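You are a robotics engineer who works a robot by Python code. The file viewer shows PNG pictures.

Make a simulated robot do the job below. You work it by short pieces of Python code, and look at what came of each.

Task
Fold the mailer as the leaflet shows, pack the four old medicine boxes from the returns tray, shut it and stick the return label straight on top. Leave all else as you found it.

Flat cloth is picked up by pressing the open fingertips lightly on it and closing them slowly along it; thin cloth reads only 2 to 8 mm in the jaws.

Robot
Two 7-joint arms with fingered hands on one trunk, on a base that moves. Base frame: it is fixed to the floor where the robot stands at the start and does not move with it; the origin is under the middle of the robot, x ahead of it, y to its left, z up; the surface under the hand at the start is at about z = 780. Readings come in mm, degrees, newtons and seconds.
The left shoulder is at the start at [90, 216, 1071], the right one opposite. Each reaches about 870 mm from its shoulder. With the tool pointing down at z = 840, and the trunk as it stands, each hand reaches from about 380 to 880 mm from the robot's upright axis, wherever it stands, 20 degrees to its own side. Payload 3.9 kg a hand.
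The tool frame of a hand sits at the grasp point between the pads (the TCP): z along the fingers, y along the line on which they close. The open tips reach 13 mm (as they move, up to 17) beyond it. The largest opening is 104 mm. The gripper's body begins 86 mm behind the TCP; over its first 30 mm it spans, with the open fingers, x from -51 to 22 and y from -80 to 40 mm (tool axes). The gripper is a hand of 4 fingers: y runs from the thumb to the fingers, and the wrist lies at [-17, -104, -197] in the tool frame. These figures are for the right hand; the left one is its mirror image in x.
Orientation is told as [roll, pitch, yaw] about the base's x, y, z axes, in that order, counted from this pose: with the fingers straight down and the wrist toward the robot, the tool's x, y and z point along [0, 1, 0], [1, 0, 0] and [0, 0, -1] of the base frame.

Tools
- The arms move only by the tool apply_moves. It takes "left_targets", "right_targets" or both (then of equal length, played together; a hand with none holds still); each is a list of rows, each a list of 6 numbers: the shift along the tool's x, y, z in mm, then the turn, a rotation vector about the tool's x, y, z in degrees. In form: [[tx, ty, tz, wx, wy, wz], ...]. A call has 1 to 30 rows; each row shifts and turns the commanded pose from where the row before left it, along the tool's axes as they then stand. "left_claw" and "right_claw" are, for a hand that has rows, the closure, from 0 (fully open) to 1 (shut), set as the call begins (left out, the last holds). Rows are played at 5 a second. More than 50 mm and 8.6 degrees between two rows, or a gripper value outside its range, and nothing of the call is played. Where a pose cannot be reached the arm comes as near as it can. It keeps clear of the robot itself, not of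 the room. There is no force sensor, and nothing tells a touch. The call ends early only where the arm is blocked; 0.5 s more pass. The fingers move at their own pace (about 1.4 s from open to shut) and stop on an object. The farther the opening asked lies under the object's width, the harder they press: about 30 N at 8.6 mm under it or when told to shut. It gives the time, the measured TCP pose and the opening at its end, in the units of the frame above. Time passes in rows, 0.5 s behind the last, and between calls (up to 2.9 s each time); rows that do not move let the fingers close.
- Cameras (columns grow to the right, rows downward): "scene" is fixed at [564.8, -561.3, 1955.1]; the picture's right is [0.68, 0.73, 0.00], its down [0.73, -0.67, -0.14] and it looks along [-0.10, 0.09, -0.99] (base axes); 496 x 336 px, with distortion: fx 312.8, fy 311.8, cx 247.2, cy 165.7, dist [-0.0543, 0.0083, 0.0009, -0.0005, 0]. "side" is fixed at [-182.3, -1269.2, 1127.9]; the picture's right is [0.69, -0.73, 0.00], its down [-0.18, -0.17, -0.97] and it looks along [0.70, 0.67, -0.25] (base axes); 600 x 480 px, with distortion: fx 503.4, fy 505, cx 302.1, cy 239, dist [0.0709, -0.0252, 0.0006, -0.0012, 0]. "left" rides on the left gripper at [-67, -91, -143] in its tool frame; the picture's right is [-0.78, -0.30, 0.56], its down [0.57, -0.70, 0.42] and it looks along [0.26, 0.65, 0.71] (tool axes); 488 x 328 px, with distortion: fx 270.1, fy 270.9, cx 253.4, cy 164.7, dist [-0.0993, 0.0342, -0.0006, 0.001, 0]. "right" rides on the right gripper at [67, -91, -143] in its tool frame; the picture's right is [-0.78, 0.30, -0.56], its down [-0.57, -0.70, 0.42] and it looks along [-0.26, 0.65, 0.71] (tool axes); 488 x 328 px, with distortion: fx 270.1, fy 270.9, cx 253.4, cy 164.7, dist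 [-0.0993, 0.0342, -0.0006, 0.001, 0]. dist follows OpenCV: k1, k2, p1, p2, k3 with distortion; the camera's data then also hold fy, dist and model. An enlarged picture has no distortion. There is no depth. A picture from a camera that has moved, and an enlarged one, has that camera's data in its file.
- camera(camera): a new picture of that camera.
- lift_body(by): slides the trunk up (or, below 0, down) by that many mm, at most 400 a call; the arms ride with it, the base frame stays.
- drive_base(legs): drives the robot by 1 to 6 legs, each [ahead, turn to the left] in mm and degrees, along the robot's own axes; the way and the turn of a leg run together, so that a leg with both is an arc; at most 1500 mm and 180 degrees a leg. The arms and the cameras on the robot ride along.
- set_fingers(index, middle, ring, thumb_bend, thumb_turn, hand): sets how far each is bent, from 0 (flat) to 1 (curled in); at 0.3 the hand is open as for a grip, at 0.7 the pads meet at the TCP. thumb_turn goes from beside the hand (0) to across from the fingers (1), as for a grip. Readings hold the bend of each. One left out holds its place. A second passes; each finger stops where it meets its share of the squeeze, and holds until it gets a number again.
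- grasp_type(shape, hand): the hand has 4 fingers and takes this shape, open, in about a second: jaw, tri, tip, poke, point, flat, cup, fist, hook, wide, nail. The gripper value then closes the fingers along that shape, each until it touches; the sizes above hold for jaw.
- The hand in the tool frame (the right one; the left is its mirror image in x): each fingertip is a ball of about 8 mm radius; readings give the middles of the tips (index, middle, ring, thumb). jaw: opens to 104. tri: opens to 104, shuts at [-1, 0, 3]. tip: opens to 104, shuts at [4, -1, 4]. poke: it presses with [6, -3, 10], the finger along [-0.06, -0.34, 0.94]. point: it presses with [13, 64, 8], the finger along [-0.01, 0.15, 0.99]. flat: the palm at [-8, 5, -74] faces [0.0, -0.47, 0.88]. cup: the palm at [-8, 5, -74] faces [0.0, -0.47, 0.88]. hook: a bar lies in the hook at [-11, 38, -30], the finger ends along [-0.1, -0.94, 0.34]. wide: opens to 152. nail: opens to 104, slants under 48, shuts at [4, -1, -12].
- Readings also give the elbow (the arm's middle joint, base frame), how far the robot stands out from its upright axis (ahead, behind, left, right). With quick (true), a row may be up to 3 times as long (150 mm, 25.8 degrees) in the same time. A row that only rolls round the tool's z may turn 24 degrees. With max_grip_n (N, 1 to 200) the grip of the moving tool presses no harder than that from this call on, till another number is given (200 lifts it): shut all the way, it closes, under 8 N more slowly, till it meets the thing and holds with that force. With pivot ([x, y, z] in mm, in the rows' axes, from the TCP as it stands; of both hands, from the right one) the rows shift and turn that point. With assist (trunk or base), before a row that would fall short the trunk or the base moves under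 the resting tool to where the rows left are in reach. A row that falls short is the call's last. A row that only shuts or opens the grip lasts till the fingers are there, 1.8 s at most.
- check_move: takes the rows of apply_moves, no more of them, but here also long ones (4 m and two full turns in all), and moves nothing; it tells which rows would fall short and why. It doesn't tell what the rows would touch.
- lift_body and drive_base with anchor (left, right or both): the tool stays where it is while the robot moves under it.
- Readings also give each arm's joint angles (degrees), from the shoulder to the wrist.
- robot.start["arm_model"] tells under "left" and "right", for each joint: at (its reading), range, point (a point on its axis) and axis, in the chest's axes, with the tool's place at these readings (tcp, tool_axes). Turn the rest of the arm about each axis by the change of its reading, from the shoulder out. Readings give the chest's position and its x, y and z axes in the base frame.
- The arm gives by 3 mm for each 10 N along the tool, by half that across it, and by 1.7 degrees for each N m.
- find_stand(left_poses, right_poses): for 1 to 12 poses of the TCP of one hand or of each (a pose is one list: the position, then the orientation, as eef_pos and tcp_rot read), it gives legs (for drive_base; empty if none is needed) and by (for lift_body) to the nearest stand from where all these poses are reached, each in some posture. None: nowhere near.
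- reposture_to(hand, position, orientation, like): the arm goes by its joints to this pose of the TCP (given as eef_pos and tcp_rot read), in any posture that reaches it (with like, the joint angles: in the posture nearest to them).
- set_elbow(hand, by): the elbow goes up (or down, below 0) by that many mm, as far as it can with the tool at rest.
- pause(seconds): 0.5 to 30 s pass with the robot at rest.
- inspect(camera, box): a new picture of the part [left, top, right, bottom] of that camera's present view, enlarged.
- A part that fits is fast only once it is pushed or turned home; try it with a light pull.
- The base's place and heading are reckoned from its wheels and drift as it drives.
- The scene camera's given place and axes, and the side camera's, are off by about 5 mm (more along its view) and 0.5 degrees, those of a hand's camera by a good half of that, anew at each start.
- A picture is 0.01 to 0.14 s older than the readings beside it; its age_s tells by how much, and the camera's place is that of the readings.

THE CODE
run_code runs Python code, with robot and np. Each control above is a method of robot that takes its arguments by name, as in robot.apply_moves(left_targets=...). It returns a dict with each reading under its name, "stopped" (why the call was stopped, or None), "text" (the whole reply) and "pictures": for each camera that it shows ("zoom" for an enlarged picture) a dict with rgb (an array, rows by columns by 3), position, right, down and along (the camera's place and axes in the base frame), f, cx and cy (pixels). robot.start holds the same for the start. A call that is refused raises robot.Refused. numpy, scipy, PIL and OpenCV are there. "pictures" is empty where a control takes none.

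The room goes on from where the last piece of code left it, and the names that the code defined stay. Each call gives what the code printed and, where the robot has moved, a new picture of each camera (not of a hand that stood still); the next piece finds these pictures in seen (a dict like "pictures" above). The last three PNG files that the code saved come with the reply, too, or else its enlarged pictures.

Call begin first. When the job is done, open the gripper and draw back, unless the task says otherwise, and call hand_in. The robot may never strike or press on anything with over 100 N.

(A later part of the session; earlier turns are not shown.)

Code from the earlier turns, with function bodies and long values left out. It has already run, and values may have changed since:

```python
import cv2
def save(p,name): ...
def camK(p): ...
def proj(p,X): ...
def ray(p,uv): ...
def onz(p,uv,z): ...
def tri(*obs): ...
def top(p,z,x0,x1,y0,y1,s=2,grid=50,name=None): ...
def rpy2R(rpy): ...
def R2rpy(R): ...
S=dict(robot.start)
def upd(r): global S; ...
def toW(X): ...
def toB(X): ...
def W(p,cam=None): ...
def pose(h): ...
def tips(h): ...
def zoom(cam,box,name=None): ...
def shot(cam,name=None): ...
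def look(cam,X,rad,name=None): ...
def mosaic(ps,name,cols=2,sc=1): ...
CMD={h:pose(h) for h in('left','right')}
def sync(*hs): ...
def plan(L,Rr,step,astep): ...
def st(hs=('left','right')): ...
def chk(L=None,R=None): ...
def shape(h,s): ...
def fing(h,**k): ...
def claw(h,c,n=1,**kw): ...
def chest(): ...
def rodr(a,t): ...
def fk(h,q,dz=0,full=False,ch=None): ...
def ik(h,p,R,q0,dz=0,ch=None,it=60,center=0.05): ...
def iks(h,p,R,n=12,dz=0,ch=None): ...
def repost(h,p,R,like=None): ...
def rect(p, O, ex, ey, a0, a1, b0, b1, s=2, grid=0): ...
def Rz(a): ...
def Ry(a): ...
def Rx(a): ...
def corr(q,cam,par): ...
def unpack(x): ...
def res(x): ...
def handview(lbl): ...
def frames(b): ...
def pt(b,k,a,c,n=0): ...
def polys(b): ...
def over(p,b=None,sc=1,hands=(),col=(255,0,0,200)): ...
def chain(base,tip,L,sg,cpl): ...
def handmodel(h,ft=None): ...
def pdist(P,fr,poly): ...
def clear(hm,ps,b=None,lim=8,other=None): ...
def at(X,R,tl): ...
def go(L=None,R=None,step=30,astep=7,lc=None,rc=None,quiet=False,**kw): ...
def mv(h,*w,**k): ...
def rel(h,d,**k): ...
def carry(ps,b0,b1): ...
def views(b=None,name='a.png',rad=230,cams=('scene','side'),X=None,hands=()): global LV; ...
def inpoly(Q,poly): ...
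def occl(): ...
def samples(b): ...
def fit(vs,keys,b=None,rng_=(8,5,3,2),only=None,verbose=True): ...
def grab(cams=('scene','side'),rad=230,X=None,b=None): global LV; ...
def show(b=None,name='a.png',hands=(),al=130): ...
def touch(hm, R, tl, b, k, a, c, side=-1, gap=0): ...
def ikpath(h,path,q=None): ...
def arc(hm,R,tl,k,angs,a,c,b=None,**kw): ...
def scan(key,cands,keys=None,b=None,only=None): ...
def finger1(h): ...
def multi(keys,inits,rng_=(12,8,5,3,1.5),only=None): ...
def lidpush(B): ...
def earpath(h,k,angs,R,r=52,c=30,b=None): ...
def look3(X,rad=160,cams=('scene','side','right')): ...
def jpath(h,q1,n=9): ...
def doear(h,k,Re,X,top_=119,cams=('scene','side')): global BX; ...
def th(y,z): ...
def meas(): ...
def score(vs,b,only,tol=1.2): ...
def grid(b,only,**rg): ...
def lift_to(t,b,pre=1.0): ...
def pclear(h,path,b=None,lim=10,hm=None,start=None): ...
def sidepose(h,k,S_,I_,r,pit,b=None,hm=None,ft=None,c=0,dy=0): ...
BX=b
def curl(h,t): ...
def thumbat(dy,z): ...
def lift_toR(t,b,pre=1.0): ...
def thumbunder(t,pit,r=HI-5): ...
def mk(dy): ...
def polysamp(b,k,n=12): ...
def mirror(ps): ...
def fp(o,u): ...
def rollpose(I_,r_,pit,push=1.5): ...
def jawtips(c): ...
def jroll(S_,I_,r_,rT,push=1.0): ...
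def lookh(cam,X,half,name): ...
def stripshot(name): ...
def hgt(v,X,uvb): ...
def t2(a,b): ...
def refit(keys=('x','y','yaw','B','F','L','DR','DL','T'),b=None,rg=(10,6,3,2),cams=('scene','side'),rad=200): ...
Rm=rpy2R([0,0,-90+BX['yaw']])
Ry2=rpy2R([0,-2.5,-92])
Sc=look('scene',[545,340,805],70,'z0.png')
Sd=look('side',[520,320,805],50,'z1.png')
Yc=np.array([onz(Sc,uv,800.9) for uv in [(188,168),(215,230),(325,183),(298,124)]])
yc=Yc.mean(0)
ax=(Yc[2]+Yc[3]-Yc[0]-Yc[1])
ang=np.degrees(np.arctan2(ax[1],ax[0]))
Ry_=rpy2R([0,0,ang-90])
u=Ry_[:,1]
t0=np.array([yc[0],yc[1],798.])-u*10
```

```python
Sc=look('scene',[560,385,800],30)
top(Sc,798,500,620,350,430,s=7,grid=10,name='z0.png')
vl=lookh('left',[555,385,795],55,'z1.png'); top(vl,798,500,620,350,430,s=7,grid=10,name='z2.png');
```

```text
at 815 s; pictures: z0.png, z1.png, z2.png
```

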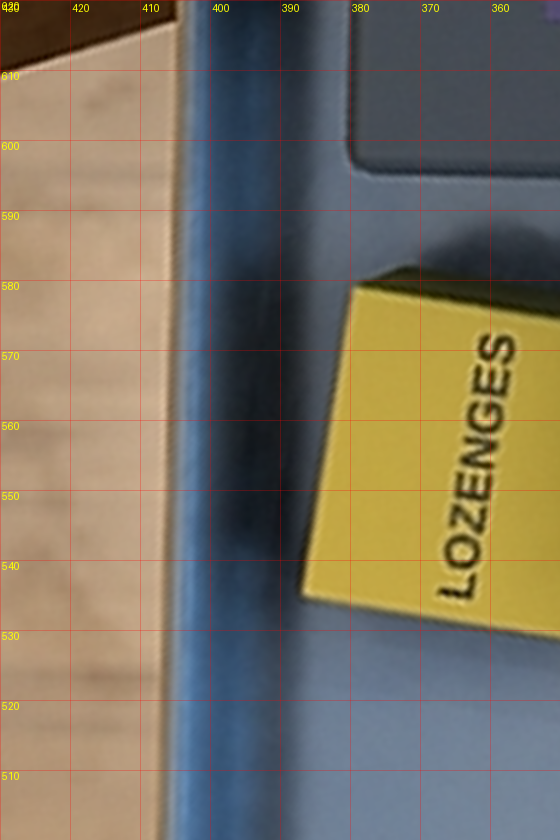

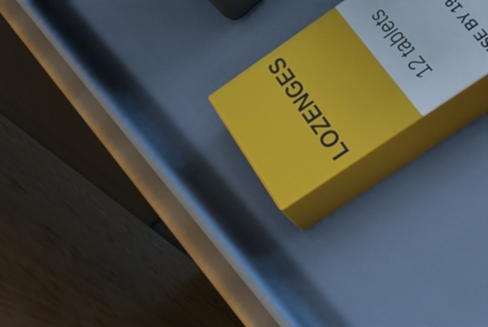

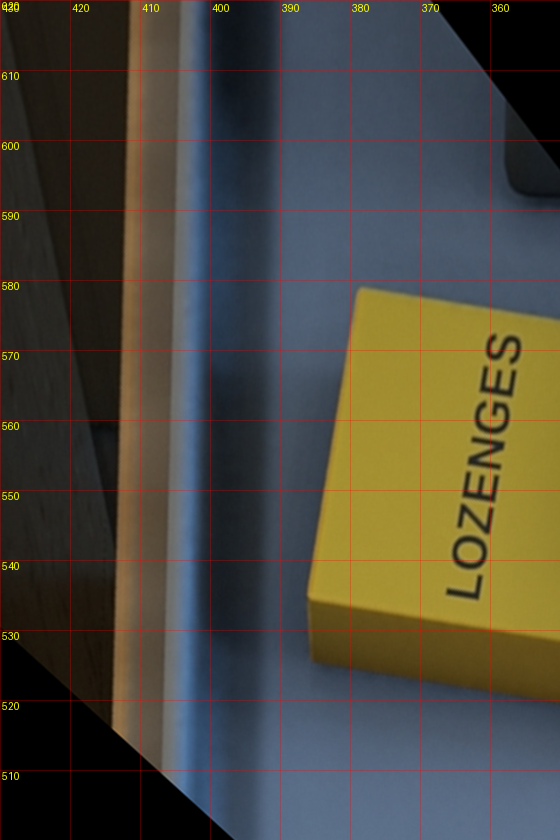

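```python
claw('left',0.08,n=3); ftT=np.array(S['left_fingertips']); print(ftT)
Ry_=rpy2R([0,0,-92])
ph=at(np.array([556,391.5,799.]),Ry_,ftT[3]); print(ph[0])
path=[(np.array([520,360,920.]),rpy2R([0,0,-60])),(ph[0]+[0,0,80],Ry_),(ph[0]+[0,0,18],Ry_),ph]
print(pclear('left',path)); print(chk(L=path))
mv('left',*path[:2],step=30); sync('left'); mv('left',path[2],step=15); e=np.array([556,391.5,817])-tips('left')[3]; print(e)
rel('left',[e[0],e[1],-7],step=4); print(tips('left')[3])
lookh('left',[555,385,795],70,'z1.png');
```

```text
[[-12.1  54.9   3.9]
 [ 10.2  55.3   4.1]
 [ 29.4  -7.5 -53.9]
 [  0.  -56.6   2.5]]
[554.02468849 334.93447919 801.5       ]
{'disp': (2, ('rng2', 9.1)), 'table': (3, ('midT', 9.4))}
every row is in reach
left fingertips at the last pose, as now bent (base frame): [[423.0, -155.0, 796.0], [445.0, -160.0, 796.0], [478.0, -105.0, 855.0], [461.0, -49.0, 799.0]]
left p [550.8 335.7 880.2] rpy [  0.   0. -92.] err [-3.2  0.7 -1.3] [ 0.2 -0.4 -0.1] w 95.9 bend [0.33, 0.33, 0.95, 0.32, 0.98] q [ 41  70 -34  86 113 -84 -74]
left p [556.7 334.1 818.9] rpy [ -0.   0. -92.] err [ 2.6 -0.8 -0.6] [ 0.4  0.3 -0.1] w 95.9 bend [0.33, 0.33, 0.95, 0.32, 0.98] q [ 39  64 -37  81 109 -81 -78]
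[-2.9052604   1.64586777 -0.68856808]
left p [554.  335.8 812.8] rpy [ -0.   0. -92.] err [ 2.9 -0.8  0.3] [ 0.4  0.2 -0.1] w 95.9 bend [0.33, 0.33, 0.95, 0.32, 0.98] q [ 38  64 -37  81 109 -80 -79]
[556.21561619 391.55131559 811.58890495]
at 822 s; pictures: scene, left, side, z1.png
```

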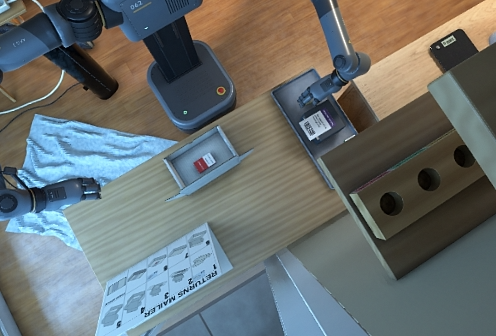

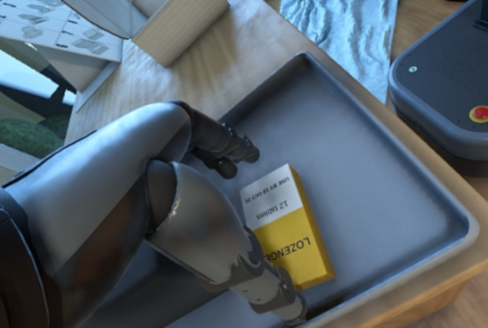

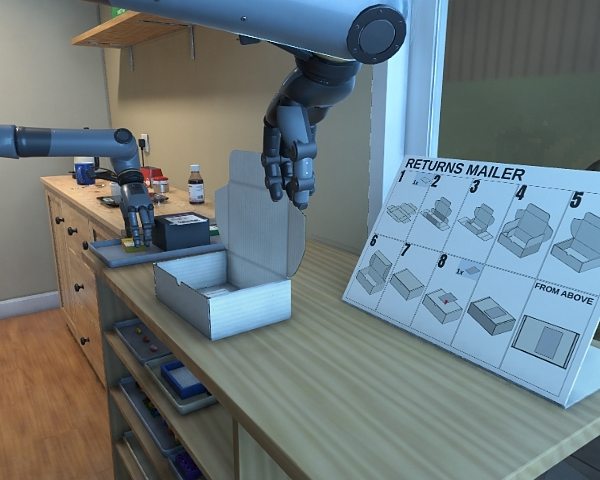

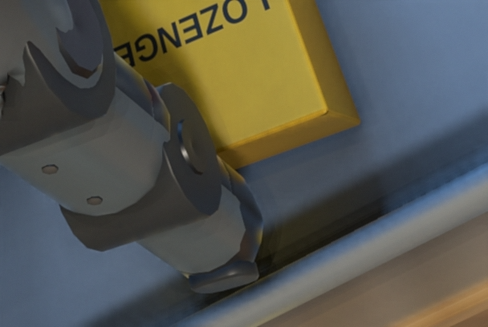

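```python
rel('left',[0,0,-13],step=3); print(tips('left')[3])
rel('left',[-2,-12,-1],step=4,quiet=True); rel('left',[-2.5,-14,-2.5],step=4); print(tips('left'))
Sd=look('side',[540,320,805],50,'z0.png'); vl=zoom('left',[150,130,400,298],'z1.png')
```

```text
left p [554.1 336.3 799.5] rpy [ -0.   0. -92.] err [ 3.  -0.3  0. ] [ 0.4  0.2 -0.1] w 94.8 bend [0.33, 0.33, 0.95, 0.33, 0.98] q [ 38  63 -37  80 108 -80 -80]
[556.30200261 391.88697428 797.48753307]
left p [549.3 310.8 797. ] rpy [ -0.   0. -92.] err [2.6 0.3 1. ] [0.3 0.2 0.1] w 95.6 bend [0.33, 0.34, 0.95, 0.32, 0.98] q [ 38  64 -39  84 108 -76 -77]
[[535.32771908 256.39669385 792.85485911]
 [557.89627174 255.04653767 793.07282395]
 [579.06514501 317.07719913 850.83557876]
 [551.15355855 368.32277621 795.2011095 ]]
at 825 s; pictures: scene, left, side, z0.png, z1.png
```

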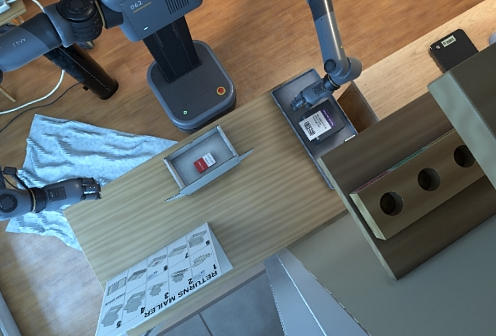

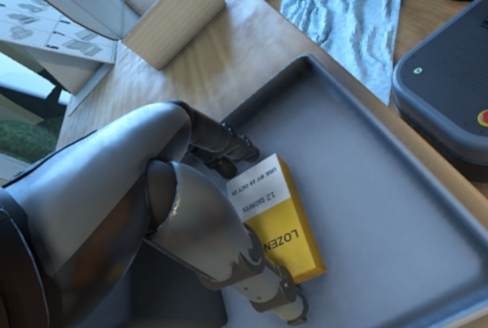

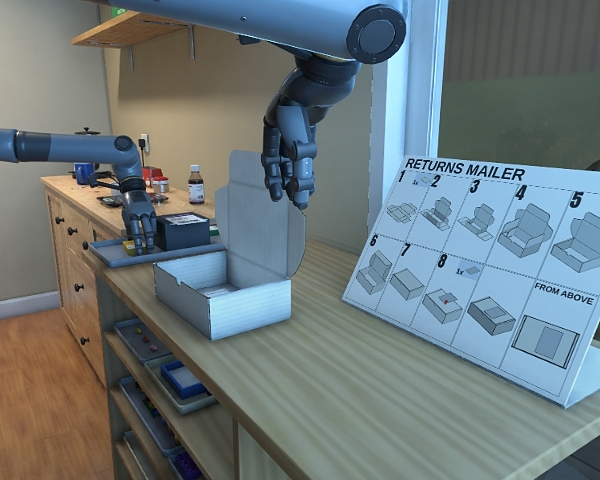

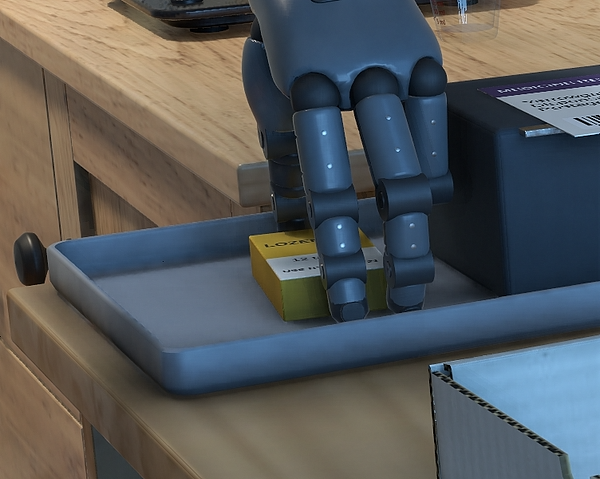

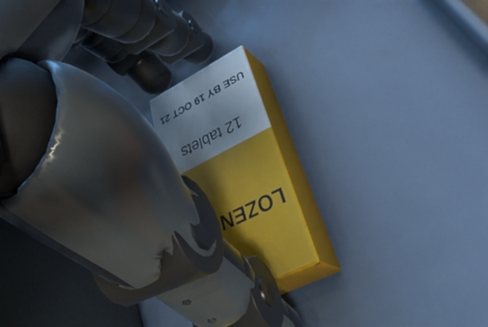

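```python
c3=np.array([onz(vl,uv,800.9) for uv in [(150,100),(243,46),(322,264)]]); print(np.round(c3,1))
yc=(c3[0]+c3[2])/2; ax=c3[2]-c3[1]; ang=np.degrees(np.arctan2(ax[1],ax[0])); print(yc,ang)
e=CMD['left'][0]-pose('left')[0]
yw_=max(ang-180,-96)
mv('left',(np.array([yc[0]+e[0],yc[1]+e[1],797.]),rpy2R([0,0,yw_])),step=4,astep=2)
claw('left',0.6,n=6,max_grip_n=8); print(S['left_gripper_width'],tips('left'),pose('left')[0])
rel('left',[-10,0,30],step=8); print(S['left_gripper_width'])
Sd=look('side',[540,320,815],50,'z0.png')
```

```text
[[560.5 272.2 800.9]
 [517.1 279.6 800.9]
 [528.5 358.6 800.9]]
[544.47773573 315.39648472 800.9       ] 81.82387426924376
left p [544.2 314.3 796.5] rpy [  0.   0. -96.] err [ 2.3 -0.8 -0.5] [-0.   0.   0.2] w 96.1 bend [0.33, 0.33, 0.95, 0.32, 0.98] q [ 38  63 -39  83 109 -79 -81]
76.7 [[529.33388968 270.18711507 793.2       ]
 [551.17545235 267.50455279 792.8       ]
 [574.56964602 316.62391457 860.8       ]
 [548.89934039 361.49534656 793.3       ]] [544.28115783 314.22027501 796.6       ]
left p [533.6 314.  826.6] rpy [  0.   0. -96.] err [ 1.8 -1.1 -0.4] [-0.   0.   0.3] w 76.7 bend [0.41, 0.41, 1.0, 0.4, 0.99] q [ 37  67 -36  88 111 -80 -78]
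76.7
at 829 s; pictures: scene, left, side, z0.png
```

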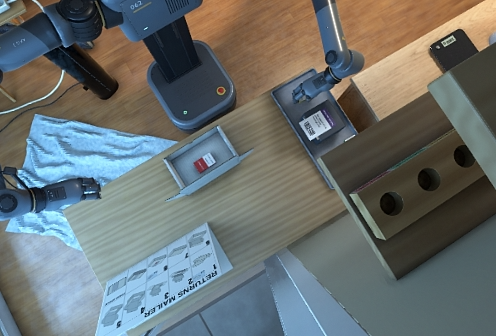

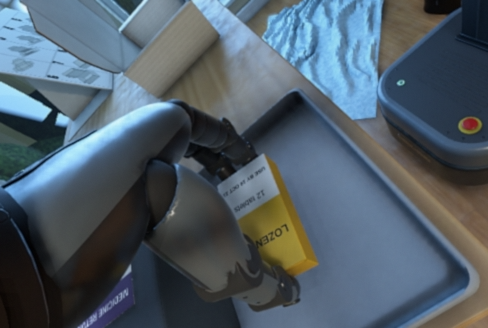

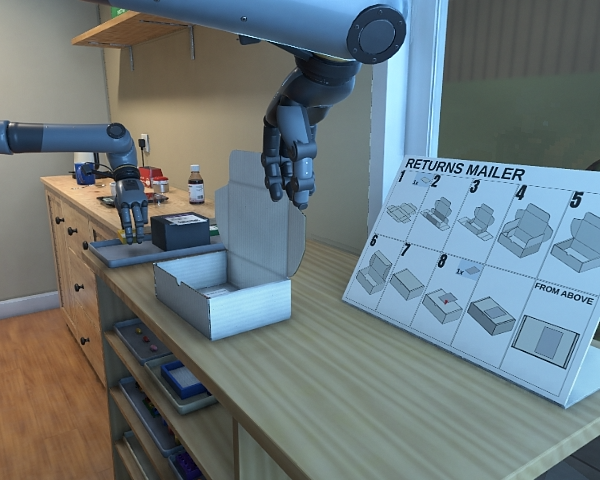

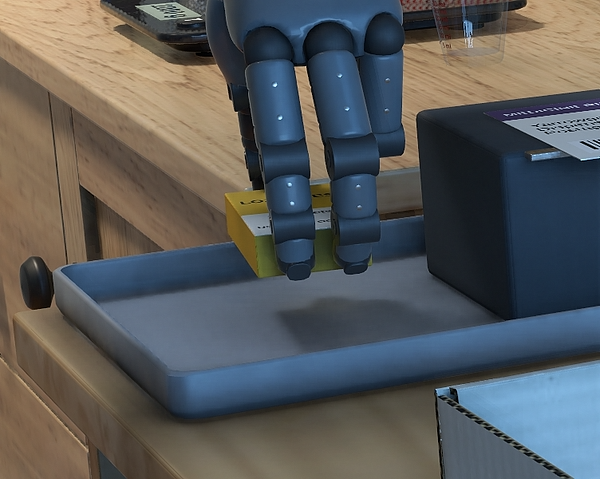

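```python
rel('left',[-20,0,78],step=25)
Sc=look('scene',pt(BX,'base',0,0,20),60,'z0.png')
m_=(Sc['rgb'][...,0].astype(int)-Sc['rgb'][...,2]>50)|(Sc['rgb'].min(2)>175)
n_,lab,stt,cen=cv2.connectedComponentsWithStats(cv2.morphologyEx(m_.astype(np.uint8),cv2.MORPH_CLOSE,np.ones((7,7),np.uint8)))
for i in range(1,n_):
    if stt[i,4]>1500:
        bp=cv2.boxPoints(cv2.minAreaRect(np.argwhere(lab==i)[:,::-1].astype(np.float32))); print(stt[i,4],np.round([onz(Sc,u_,800)-pt(BX,'base',0,0,0) for u_ in bp],1))
tg=pt(BX,'base',-41,0,0); tg[2]=797.5
path=[(np.array([500,100,905.]),Rm),(np.array([tg[0],tg[1],905.]),Rm),(tg+[0,0,25],Rm),(tg,Rm)]
print(pclear('left',path))
```

```text
left p [512.5 315.5 905. ] rpy [  0.   0. -96.] err [0.6 0.4 0. ] [ 0.1 -0.   0.3] w 76.7 bend [0.41, 0.41, 1.0, 0.4, 0.99] q [ 37  77 -32  98 118 -83 -72]
3545 [[-12.7 -35.9  18.5]
 [-14.5  12.3  18.5]
 [ 28.2  13.6  18.5]
 [ 29.8 -34.4  18.5]]
{'base': (3, ('thT', 2.2)), 'table': (3, ('thT', 5.2))}
at 830 s; pictures: scene, left, side, z0.png
```

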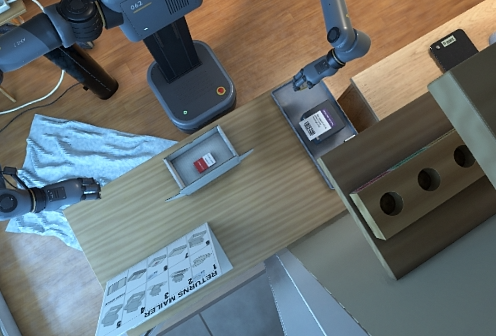

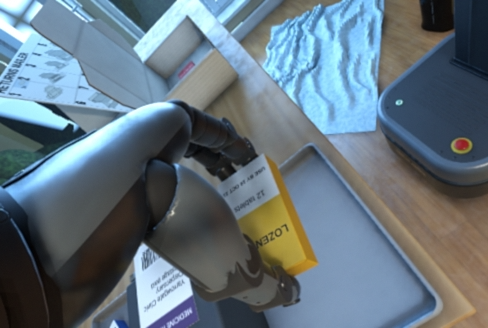

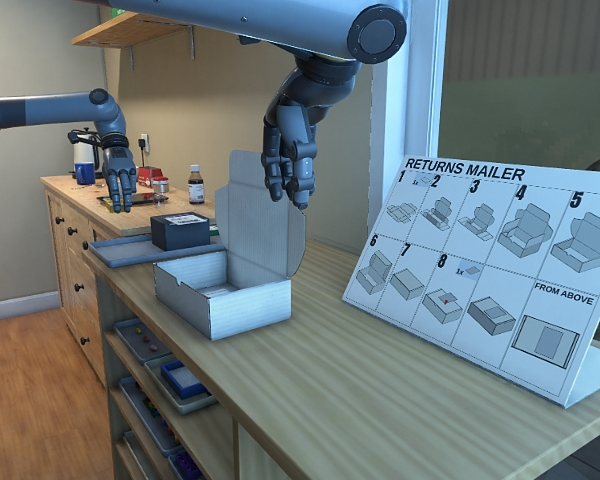

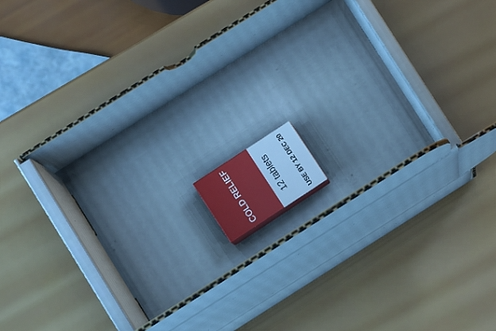

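```python
mv('left',*path[:2],step=25); sync('left')
mv('left',path[2],step=15); e=path[2][0]-pose('left')[0]
mv('left',(tg+[e[0],e[1],0],Rm),step=6)
t2_=pt(BX,'base',-6,0,0); t2_[2]=797.5
mv('left',(t2_+[e[0],e[1],0],Rm),step=5); rel('left',[0,0,-1.5],quiet=True)
claw('left',0.08,n=4); print(S['left_gripper_width'])
rel('left',[0,0,30],step=10,quiet=True); rel('left',[-10,0,80],step=20,quiet=True)
mv('left',(np.array([540,150,950.]),rpy2R([0,0,-50])),(np.array([620,362,940.]),rpy2R([0,0,-1])),step=35)
Sc=look('scene',pt(BX,'base',0,0,20),90,'z0.png')
```

```text
left p [ 509.6 -148.8  904.5] rpy [ -0.   0. -89.] err [ 3.7  0.2 -0.5] [0.1 0.2 0. ] w 76.7 bend [0.41, 0.41, 1.0, 0.4, 0.99] q [ 67  25 -60  94  80 -64 -14]
left p [ 508.3 -150.2  820.4] rpy [ -0.   0. -89.] err [ 2.4 -1.2 -2.1] [0.1 0.2 0. ] w 76.7 bend [0.41, 0.41, 1.0, 0.4, 0.99] q [ 61  22 -65  90  75 -58 -19]
left p [ 503.  -148.4  796. ] rpy [ -0.   0. -89.] err [-0.5 -0.6 -1.5] [0.1 0.2 0. ] w 76.7 bend [0.41, 0.41, 1.0, 0.4, 0.99] q [ 59  21 -66  89  73 -56 -20]
left p [ 539.1 -148.9  796.8] rpy [ -0.   0. -89.] err [ 0.6 -1.5 -0.7] [0.1 0.2 0. ] w 77.0 bend [0.41, 0.41, 1.0, 0.4, 0.99] q [ 62  18 -65  79  79 -56 -27]
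95.3
left p [617.9 362.  939.2] rpy [ 0. -0. -1.] err [-2.1 -0.  -0.8] [-0.  -0.2  0.1] w 94.4 bend [0.33, 0.33, 0.95, 0.33, 0.98] q [ 35  81 -37 109  62 -58  39]
at 848 s; pictures: scene, left, side, z0.png
```

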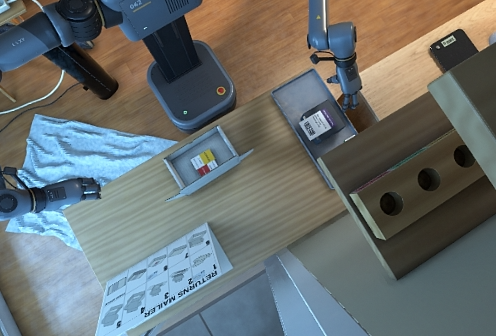

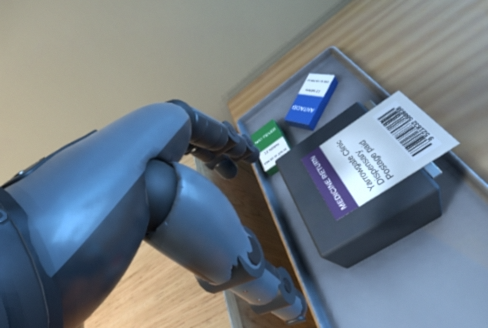

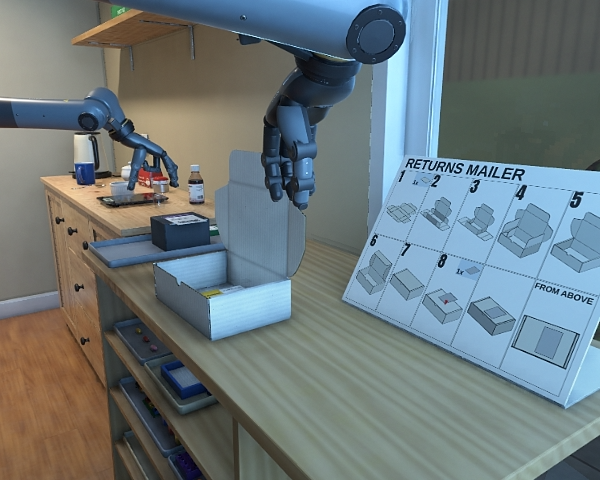

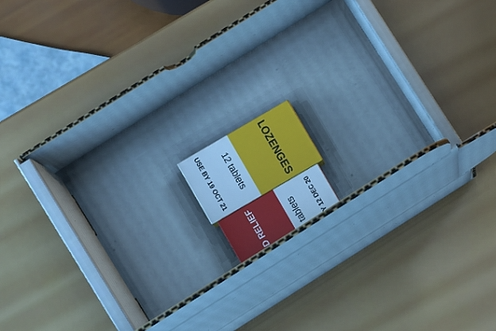

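```python
upd(robot.lift_body(by=-140,anchor='both')); print(S.get('stopped'),S['chest position']); sync(); print(pose('left')[0],pose('right')[0],toW(S['left_elbow']),toW(S['right_elbow']))
Rb=rpy2R([0,-3,33.7])
bc=np.array([827.5,277.5,797.5])
path=[(np.array([740,320,930.]),rpy2R([0,0,20])),(bc+[-15,0,100],Rb),(bc+[0,0,30],Rb),(bc,Rb)]
print(chk(L=path))
claw('left',0.38,n=2)
print(pclear('left',path))
```

```text
None [-163.2, -320.6, 1003.2]
[618.65394558 359.96618677 941.3       ] [ 478.91880074 -479.03573176 1040.5       ] [ 196.86648838  489.47522486 1029.4       ] [ 157.64077383 -479.39549062 1123.1       ]
every row is in reach
left fingertips at the last pose, as now bent (base frame): [[759.0, -204.0, 794.0], [750.0, -182.0, 794.0], [683.0, -190.0, 849.0], [652.0, -235.0, 791.0]]
{'table': (3, ('thT', 3.4))}
at 853 s; pictures: scene, left, side
```

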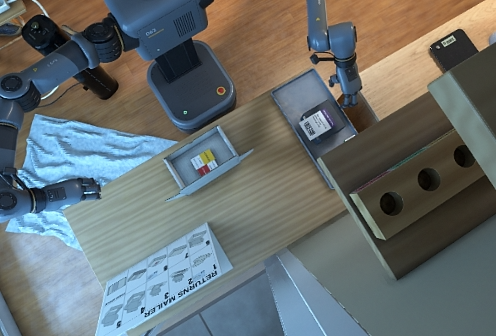

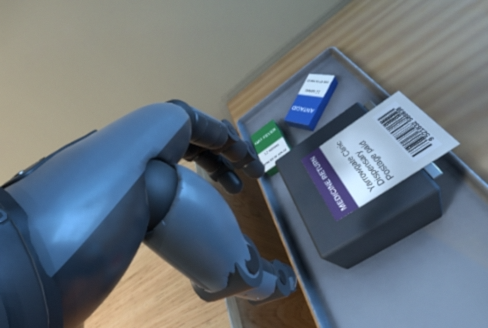

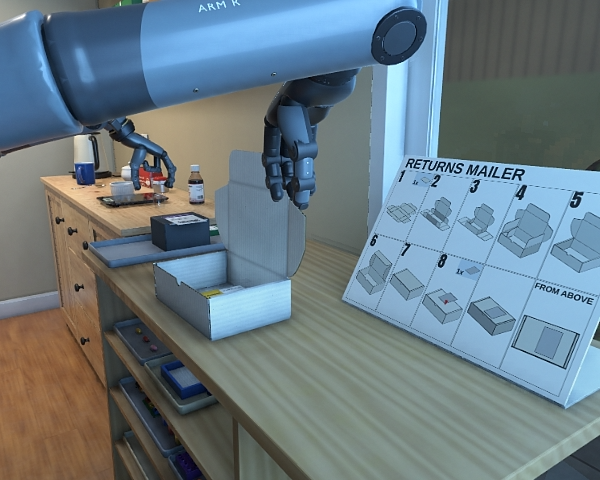

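```python
Rb=rpy2R([0,-1,33.7])
path=[(np.array([740,320,930.]),rpy2R([0,0,20])),(bc+[-15,0,100],Rb),(bc+[-3,0,45],Rb),(bc,Rb)]
print(chk(L=path))
mv('left',*path[:3],step=25); print(toW(S['left_elbow']))
vl=zoom('left',[170,110,370,245],'z1.png')
```

```text
every row is in reach
left fingertips at the last pose, as now bent (base frame): [[745.0, -208.0, 792.0], [737.0, -188.0, 792.0], [685.0, -189.0, 850.0], [666.0, -229.0, 792.0]]
left p [823.8 279.9 843. ] rpy [ 0. -1. 34.] err [-0.7  2.4  0.5] [0.3 0.4 0.4] w 64.7 bend [0.45, 0.46, 0.95, 0.45, 0.99] q [ 83  25 -61  26  48 -68  55]
[ 377.97693166  242.32114876 1005.7       ]
at 856 s; pictures: scene, left, side, z1.png
```

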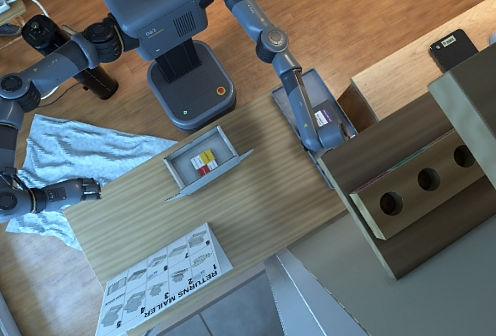

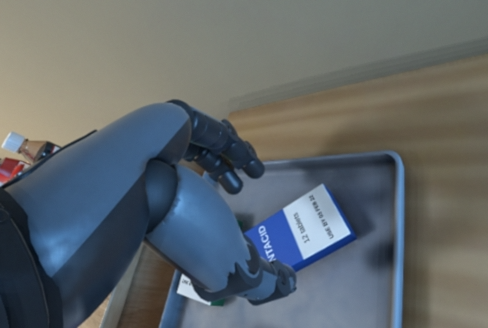

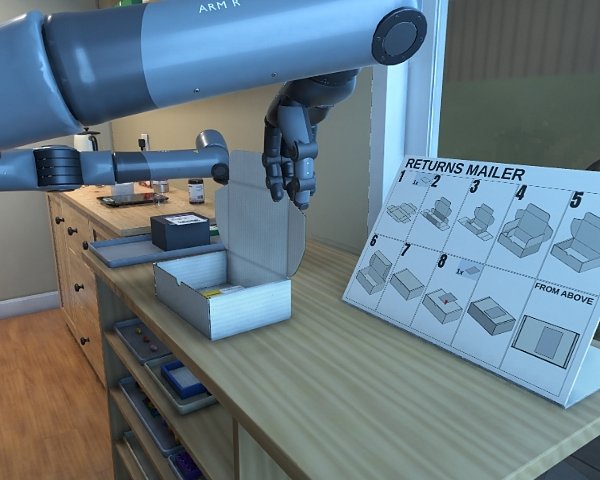

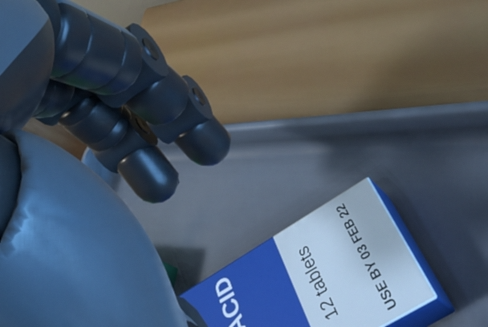

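```python
c3=np.array([onz(vl,uv,800.9) for uv in [(368,177),(437,297),(273,237)]]); print(np.round(c3,1))
ax=c3[2]-c3[0]; print(np.linalg.norm(ax),np.linalg.norm(c3[1]-c3[0])); ax/=np.linalg.norm(ax); ang=np.degrees(np.arctan2(ax[1],ax[0]))
bc2=(c3[0]+c3[1])/2+ax*42; print(bc2,ang)
e=CMD['left'][0]-pose('left')[0]
Rb=rpy2R([0,-1,ang-90])
mv('left',(np.array([bc2[0]+e[0],bc2[1]+e[1],820]),Rb),(np.array([bc2[0]+e[0],bc2[1]+e[1],797.5]),Rb),step=8); print(tips('left'))
claw('left',0.85,n=6,max_grip_n=8); print(S['left_gripper_width'],tips('left'),pose('left')[0])
zg=pose('left')[0][2]
rel('left',[0,0,30],step=8); print(S['left_gripper_width'])
```

```text
[[865.4 256.8 800.9]
 [828.  233.  800.9]
 [844.9 288.9 800.9]]
38.14320602854924 44.330272892301686
[824.1294443  280.27389423 800.9       ] 122.56205177435281
left p [824.  280.3 797.9] rpy [ 0. -1. 33.] err [-0.8  2.4  0.4] [0.2 0.2 0.1] w 64.7 bend [0.45, 0.46, 0.95, 0.45, 0.99] q [ 78  26 -60  29  45 -64  57]
[[862.95157309 293.71028179 794.47753487]
 [851.57407911 311.2413809  794.68536858]
 [801.34254201 300.61452718 852.33441592]
 [789.76860077 258.12932357 794.25850561]]
38.2 [[850.20507686 287.02852784 793.62046746]
 [838.93418143 302.72612361 793.9075273 ]
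 [801.65005176 300.95138676 860.56113923]
 [796.78564962 264.12869575 794.9704614 ]] [823.60668124 280.02229306 798.3       ]
left p [824.1 278.9 826.6] rpy [ 0. -1. 33.] err [-0.6  1.  -0.9] [0.2 0.2 0.1] w 37.9 bend [0.56, 0.57, 1.0, 0.53, 1.0] q [ 81  28 -62  31  48 -67  56]
37.9
at 860 s; pictures: scene, left, side
```

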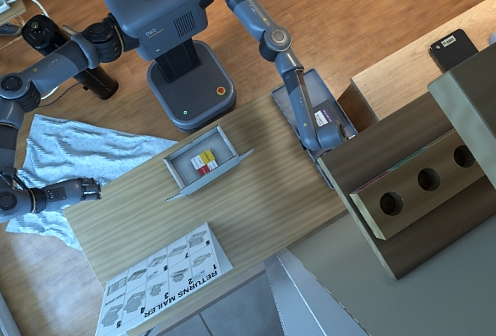

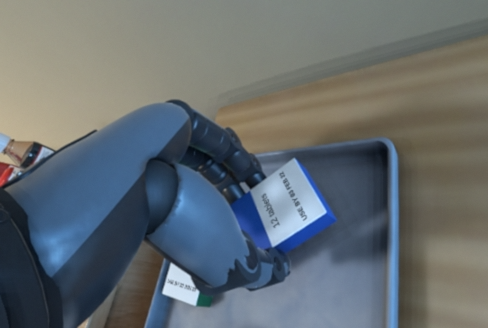

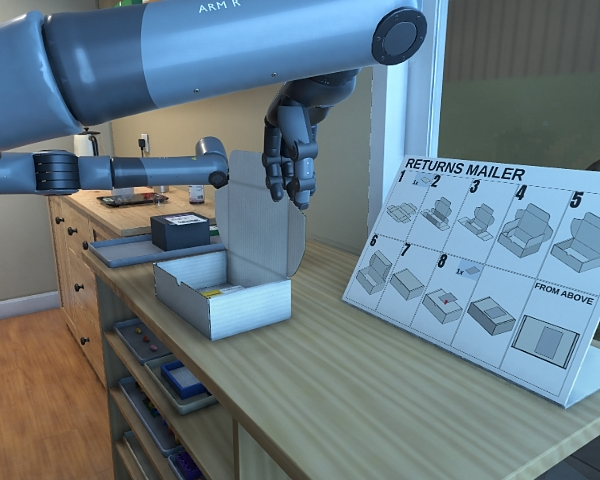

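```python
vl=zoom('left',[200,140,370,255],'z1.png')
path=[(np.array([815,280,930.]),Rb),(np.array([700,250,935.]),rpy2R([0,0,20])),(np.array([540,130,935.]),rpy2R([0,0,0]))]
print(pclear('left',path),chk(L=path))
mv('left',*path,step=25); print(S['left_gripper_width'])
Sd=look('side',pose('left')[0],50,'z0.png'); Sc=look('scene',pose('left')[0],60,'z2.png')
```

```text
{} every row is in reach
left fingertips at the last pose, as now bent (base frame): [[417.0, -316.0, 930.0], [420.0, -296.0, 930.0], [394.0, -271.0, 998.0], [362.0, -295.0, 931.0]]
left p [540.1 129.4 934.6] rpy [0. 0. 0.] err [ 0.1 -0.6 -0.4] [0.3 0.2 0.3] w 38.6 bend [0.56, 0.57, 1.0, 0.55, 1.0] q [ 62  62 -40 128  60 -97  69]
38.6
at 864 s; pictures: scene, left, side, z1.png, z0.png, z2.png
```

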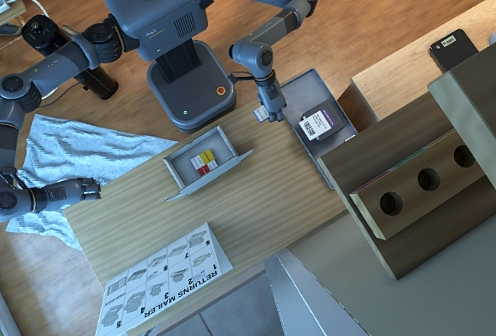

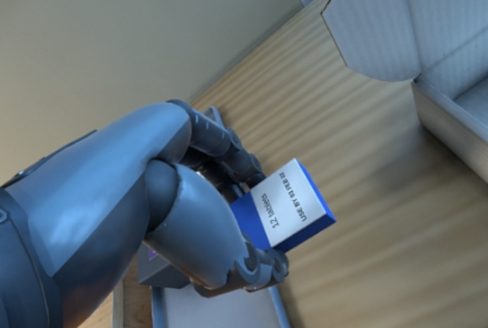

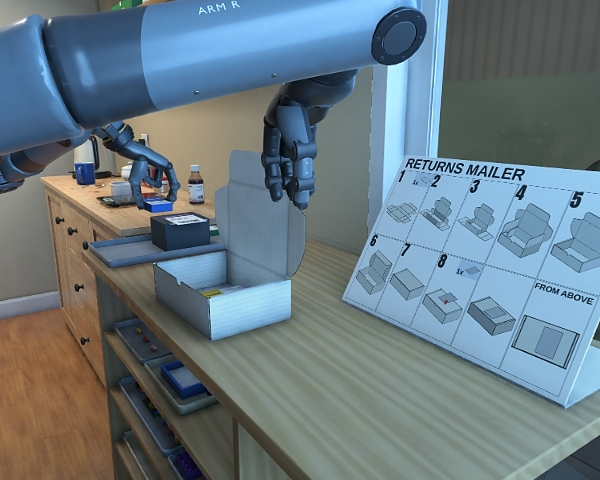

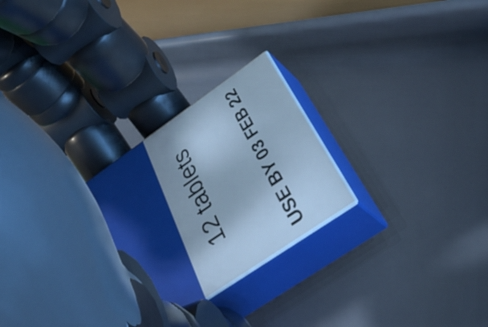

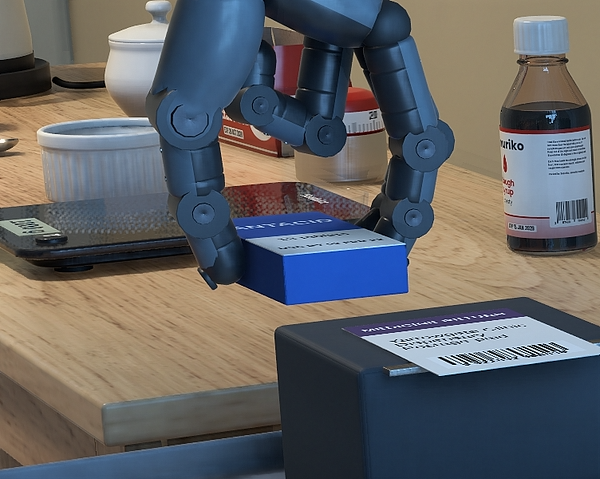

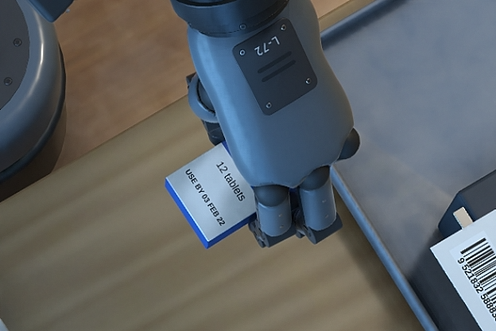

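```python
upd(robot.lift_body(by=120,anchor='both')); print(S.get('stopped'),S['chest position']); sync()
R0_=rpy2R([0,-0.5,BX['yaw']])
tg=pt(BX,'base',10,2,0); tg[2]=815.5
path=[(np.array([520,0,930.]),R0_),(np.array([tg[0]-12,tg[1],915.]),R0_),(tg+[-4,0,25],R0_),(tg,R0_)]
print(pclear('left',path),chk(L=path))
mv('left',*path[:3],step=20); e=path[2][0]-pose('left')[0]
mv('left',(tg+[e[0],e[1],0],R0_),step=5)
claw('left',0.45,n=4); print(S['left_gripper_width'])
rel('left',[0,0,25],step=8,quiet=True); rel('left',[-15,0,80],step=20)
Sc=look('scene',pt(BX,'base',0,0,20),90,'z0.png')
```

```text
None [-162.1, -321.5, 1120.6]
{'B': (3, ('mid1', 8.1)), 'L': (3, ('mid1', 8.2))} every row is in reach
left fingertips at the last pose, as now bent (base frame): [[377.0, -590.0, 813.0], [379.0, -570.0, 813.0], [354.0, -546.0, 881.0], [322.0, -570.0, 813.0]]
left p [ 551.9 -145.4  841.7] rpy [-0. -0.  0.] err [-1.   1.1  1.2] [-0.2  0.1 -0.3] w 38.7 bend [0.56, 0.57, 1.0, 0.56, 1.0] q [ 67  14 -75  91  30 -87  90]
left p [ 554.8 -148.4  816.1] rpy [-0. -0.  0.] err [-3.1 -0.8  0.6] [-0.3 -0.  -0.3] w 38.6 bend [0.57, 0.57, 1.0, 0.54, 1.0] q [ 67  13 -78  88  29 -84  91]
57.3
left p [ 541.6 -147.2  921.5] rpy [-0. -0.  0.] err [-1.3  0.4  1. ] [-0.3 -0.  -0.3] w 57.3 bend [0.48, 0.48, 0.95, 0.48, 1.0] q [ 73  15 -68  96  36 -95  88]
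at 877 s; pictures: scene, left, side, z0.png
```

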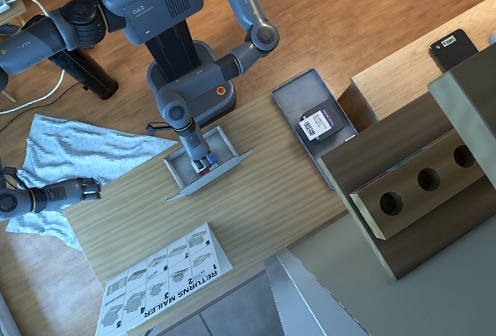

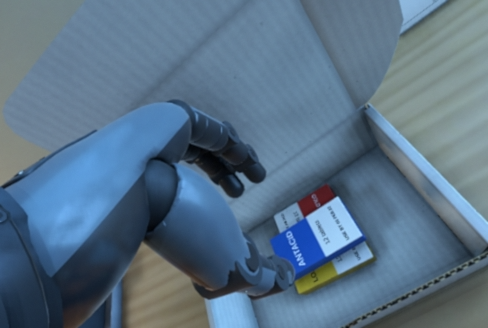

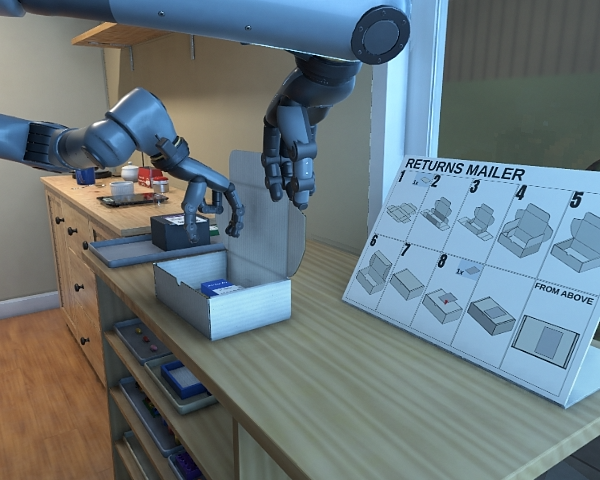

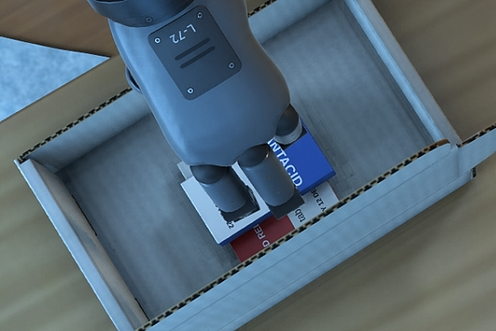

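```python
mv('left',(np.array([520,0,935.]),R0_),(np.array([600,330,940.]),R0_),step=35,lc=0.12)
upd(robot.lift_body(by=-70,anchor='both')); print(S.get('stopped'),S['chest position']); sync()
Rg_=rpy2R([0,-1,-0.8]); gc=np.array([801.,364,797.5])
path=[(gc+[-10,0,125],Rg_),(gc+[0,0,45],Rg_),(gc,Rg_)]
print(pclear('left',path),chk(L=path))
mv('left',*path[:2],step=25)
vl=zoom('left',[160,130,400,291],'z1.png')
```

```text
left p [598.6 329.8 939.6] rpy [-0. -0.  0.] err [-1.4 -0.2 -0.4] [-0.3 -0.  -0.3] w 92.1 bend [0.34, 0.35, 0.95, 0.34, 0.98] q [ 36  84 -37 116  61 -61  47]
None [-164.4, -320.7, 1054.7]
{'disp': (1, ('thT', 13.4)), 'table': (2, ('thT', 4.3))} every row is in reach
left fingertips at the last pose, as now bent (base frame): [[744.0, -147.0, 794.0], [749.0, -125.0, 794.0], [693.0, -93.0, 851.0], [642.0, -113.0, 793.0]]
left p [800.6 363.1 841. ] rpy [ 0. -1. -1.] err [-0.4 -0.9 -1.5] [ 0.1 -0.   0.3] w 92.1 bend [0.34, 0.35, 0.95, 0.34, 0.98] q [ 67  44 -48  45  63 -56  11]
at 885 s; pictures: scene, left, side, z1.png
```

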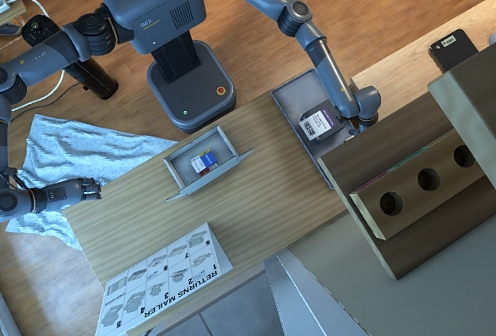

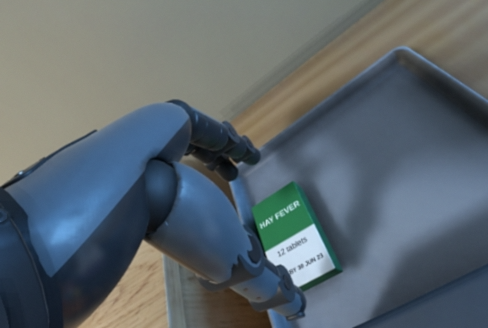

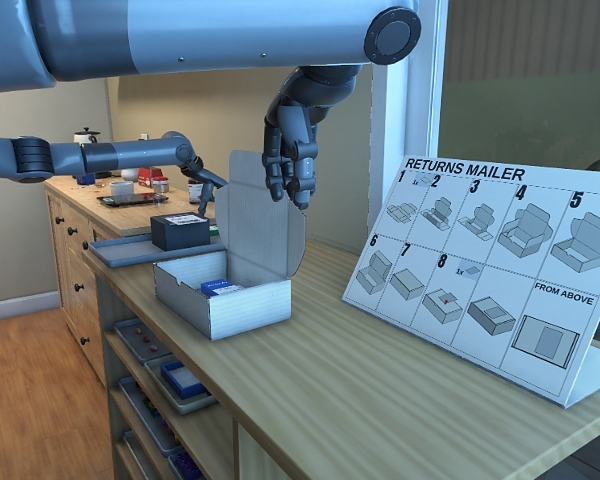

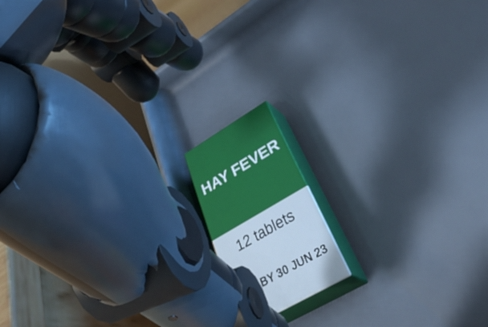

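```python
c3=np.array([onz(vl,uv,800.9) for uv in [(185,153),(267,101),(352,275)]]); print(np.round(c3,1))
ax=c3[1]-c3[2]; ang=np.degrees(np.arctan2(ax[1],ax[0])); gc2=(c3[0]+c3[2])/2; print(gc2,ang,np.linalg.norm(ax))
e=CMD['left'][0]-pose('left')[0]
Rg_=rpy2R([0,-1,ang])
mv('left',(np.array([gc2[0]+e[0],gc2[1]+e[1],820]),Rg_),(np.array([gc2[0]+e[0],gc2[1]+e[1],798]),Rg_),step=8); print(tips('left'))
claw('left',0.6,n=6,max_grip_n=8); print(S['left_gripper_width'],tips('left'),pose('left')[0])
zg=pose('left')[0][2]
rel('left',[0,0,30],step=8); print(S['left_gripper_width'])
```

```text
[[839.  383.5 800.9]
 [836.7 339.5 800.9]
 [760.6 342.2 800.9]]
[799.8220306  362.87901122 800.9       ] -2.076963395576979 76.12926486154302
left p [800.7 363.5 798.2] rpy [ 0. -1. -2.] err [ 0.5 -0.2  0.2] [0.2 0.2 0.4] w 92.1 bend [0.34, 0.35, 0.95, 0.34, 0.98] q [ 66  40 -48  40  64 -52   7]
[[852.89995304 350.99131979 794.89503532]
 [853.93977239 372.7685282  795.37666754]
 [793.43086382 393.47223302 851.99546822]
 [747.0848394  365.53434483 794.15196881]]
72.4 [[844.14176011 350.72186164 795.27248628]
 [845.21415854 373.59858079 795.75795785]
 [795.97243627 393.83710865 861.33466696]
 [756.11315949 364.93463762 795.47857215]] [800.55986237 363.70750166 798.4       ]
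left p [800.7 364.6 829.3] rpy [ 0. -1. -2.] err [0.4 0.9 1.3] [0.2 0.2 0.4] w 72.4 bend [0.42, 0.42, 1.0, 0.42, 0.99] q [ 68  44 -50  44  66 -54   9]
72.4
at 890 s; pictures: scene, left, side
```

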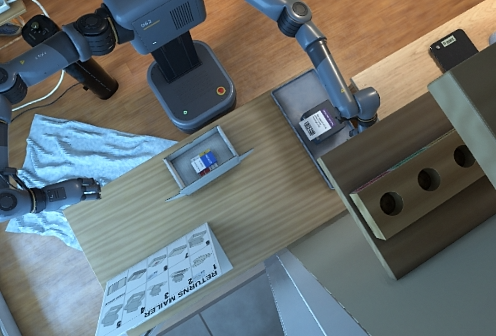

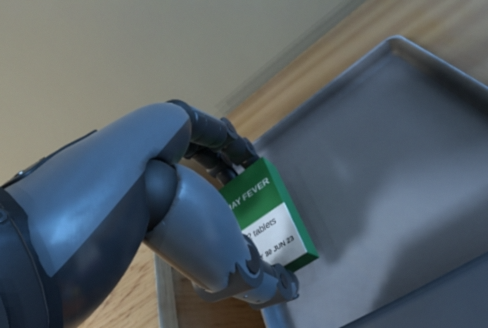

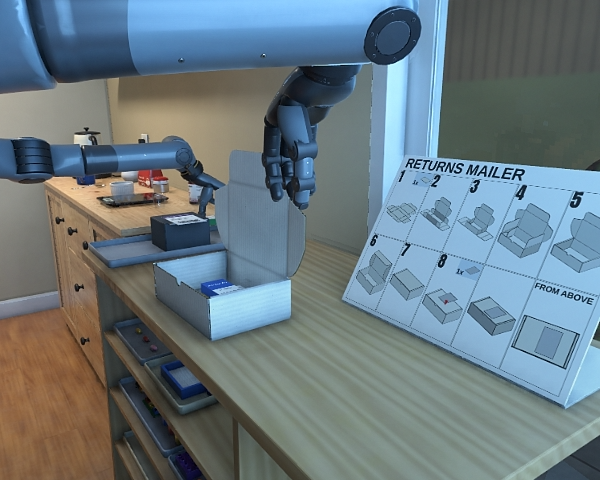

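```python
path=[(np.array([790,362,935.]),Rg_),(np.array([640,300,940.]),rpy2R([0,0,-30])),(np.array([540,150,930.]),rpy2R([0,0,-70]))]
print(pclear('left',path),chk(L=path))
mv('left',*path,step=25)
upd(robot.lift_body(by=70,anchor='both')); sync(); print(S['chest position'],S['left_gripper_width'])
b1=refit(('x','y','yaw','B','L'),rg=(4,3,2)); BX.update(b1)
Sc=look('scene',pt(BX,'base',0,0,30),60); top(Sc,817,470,640,-240,-60,s=4,grid=20,name='z0.png'); print(pt(BX,'base',0,0,0))
```

```text
{} every row is in reach
left fingertips at the last pose, as now bent (base frame): [[392.0, -328.0, 925.0], [414.0, -325.0, 925.0], [426.0, -274.0, 993.0], [390.0, -239.0, 926.0]]
left p [539.8 151.7 929.5] rpy [  0.   0. -70.] err [-0.2  1.7 -0.5] [ 0.2 -0.   0.1] w 74.0 bend [0.42, 0.42, 1.0, 0.41, 0.99] q [ 51  68 -32 114 100 -74 -17]
[-163.1, -321.7, 1122.9] 74.0
{'x': 546.9, 'y': -148.6, 'yaw': 0.6, 'B': 86.2, 'L': 1.3} n 574 med 0.4
[ 546.89458184 -148.59140418  781.5       ]
at 897 s; pictures: scene, left, side, z0.png
```

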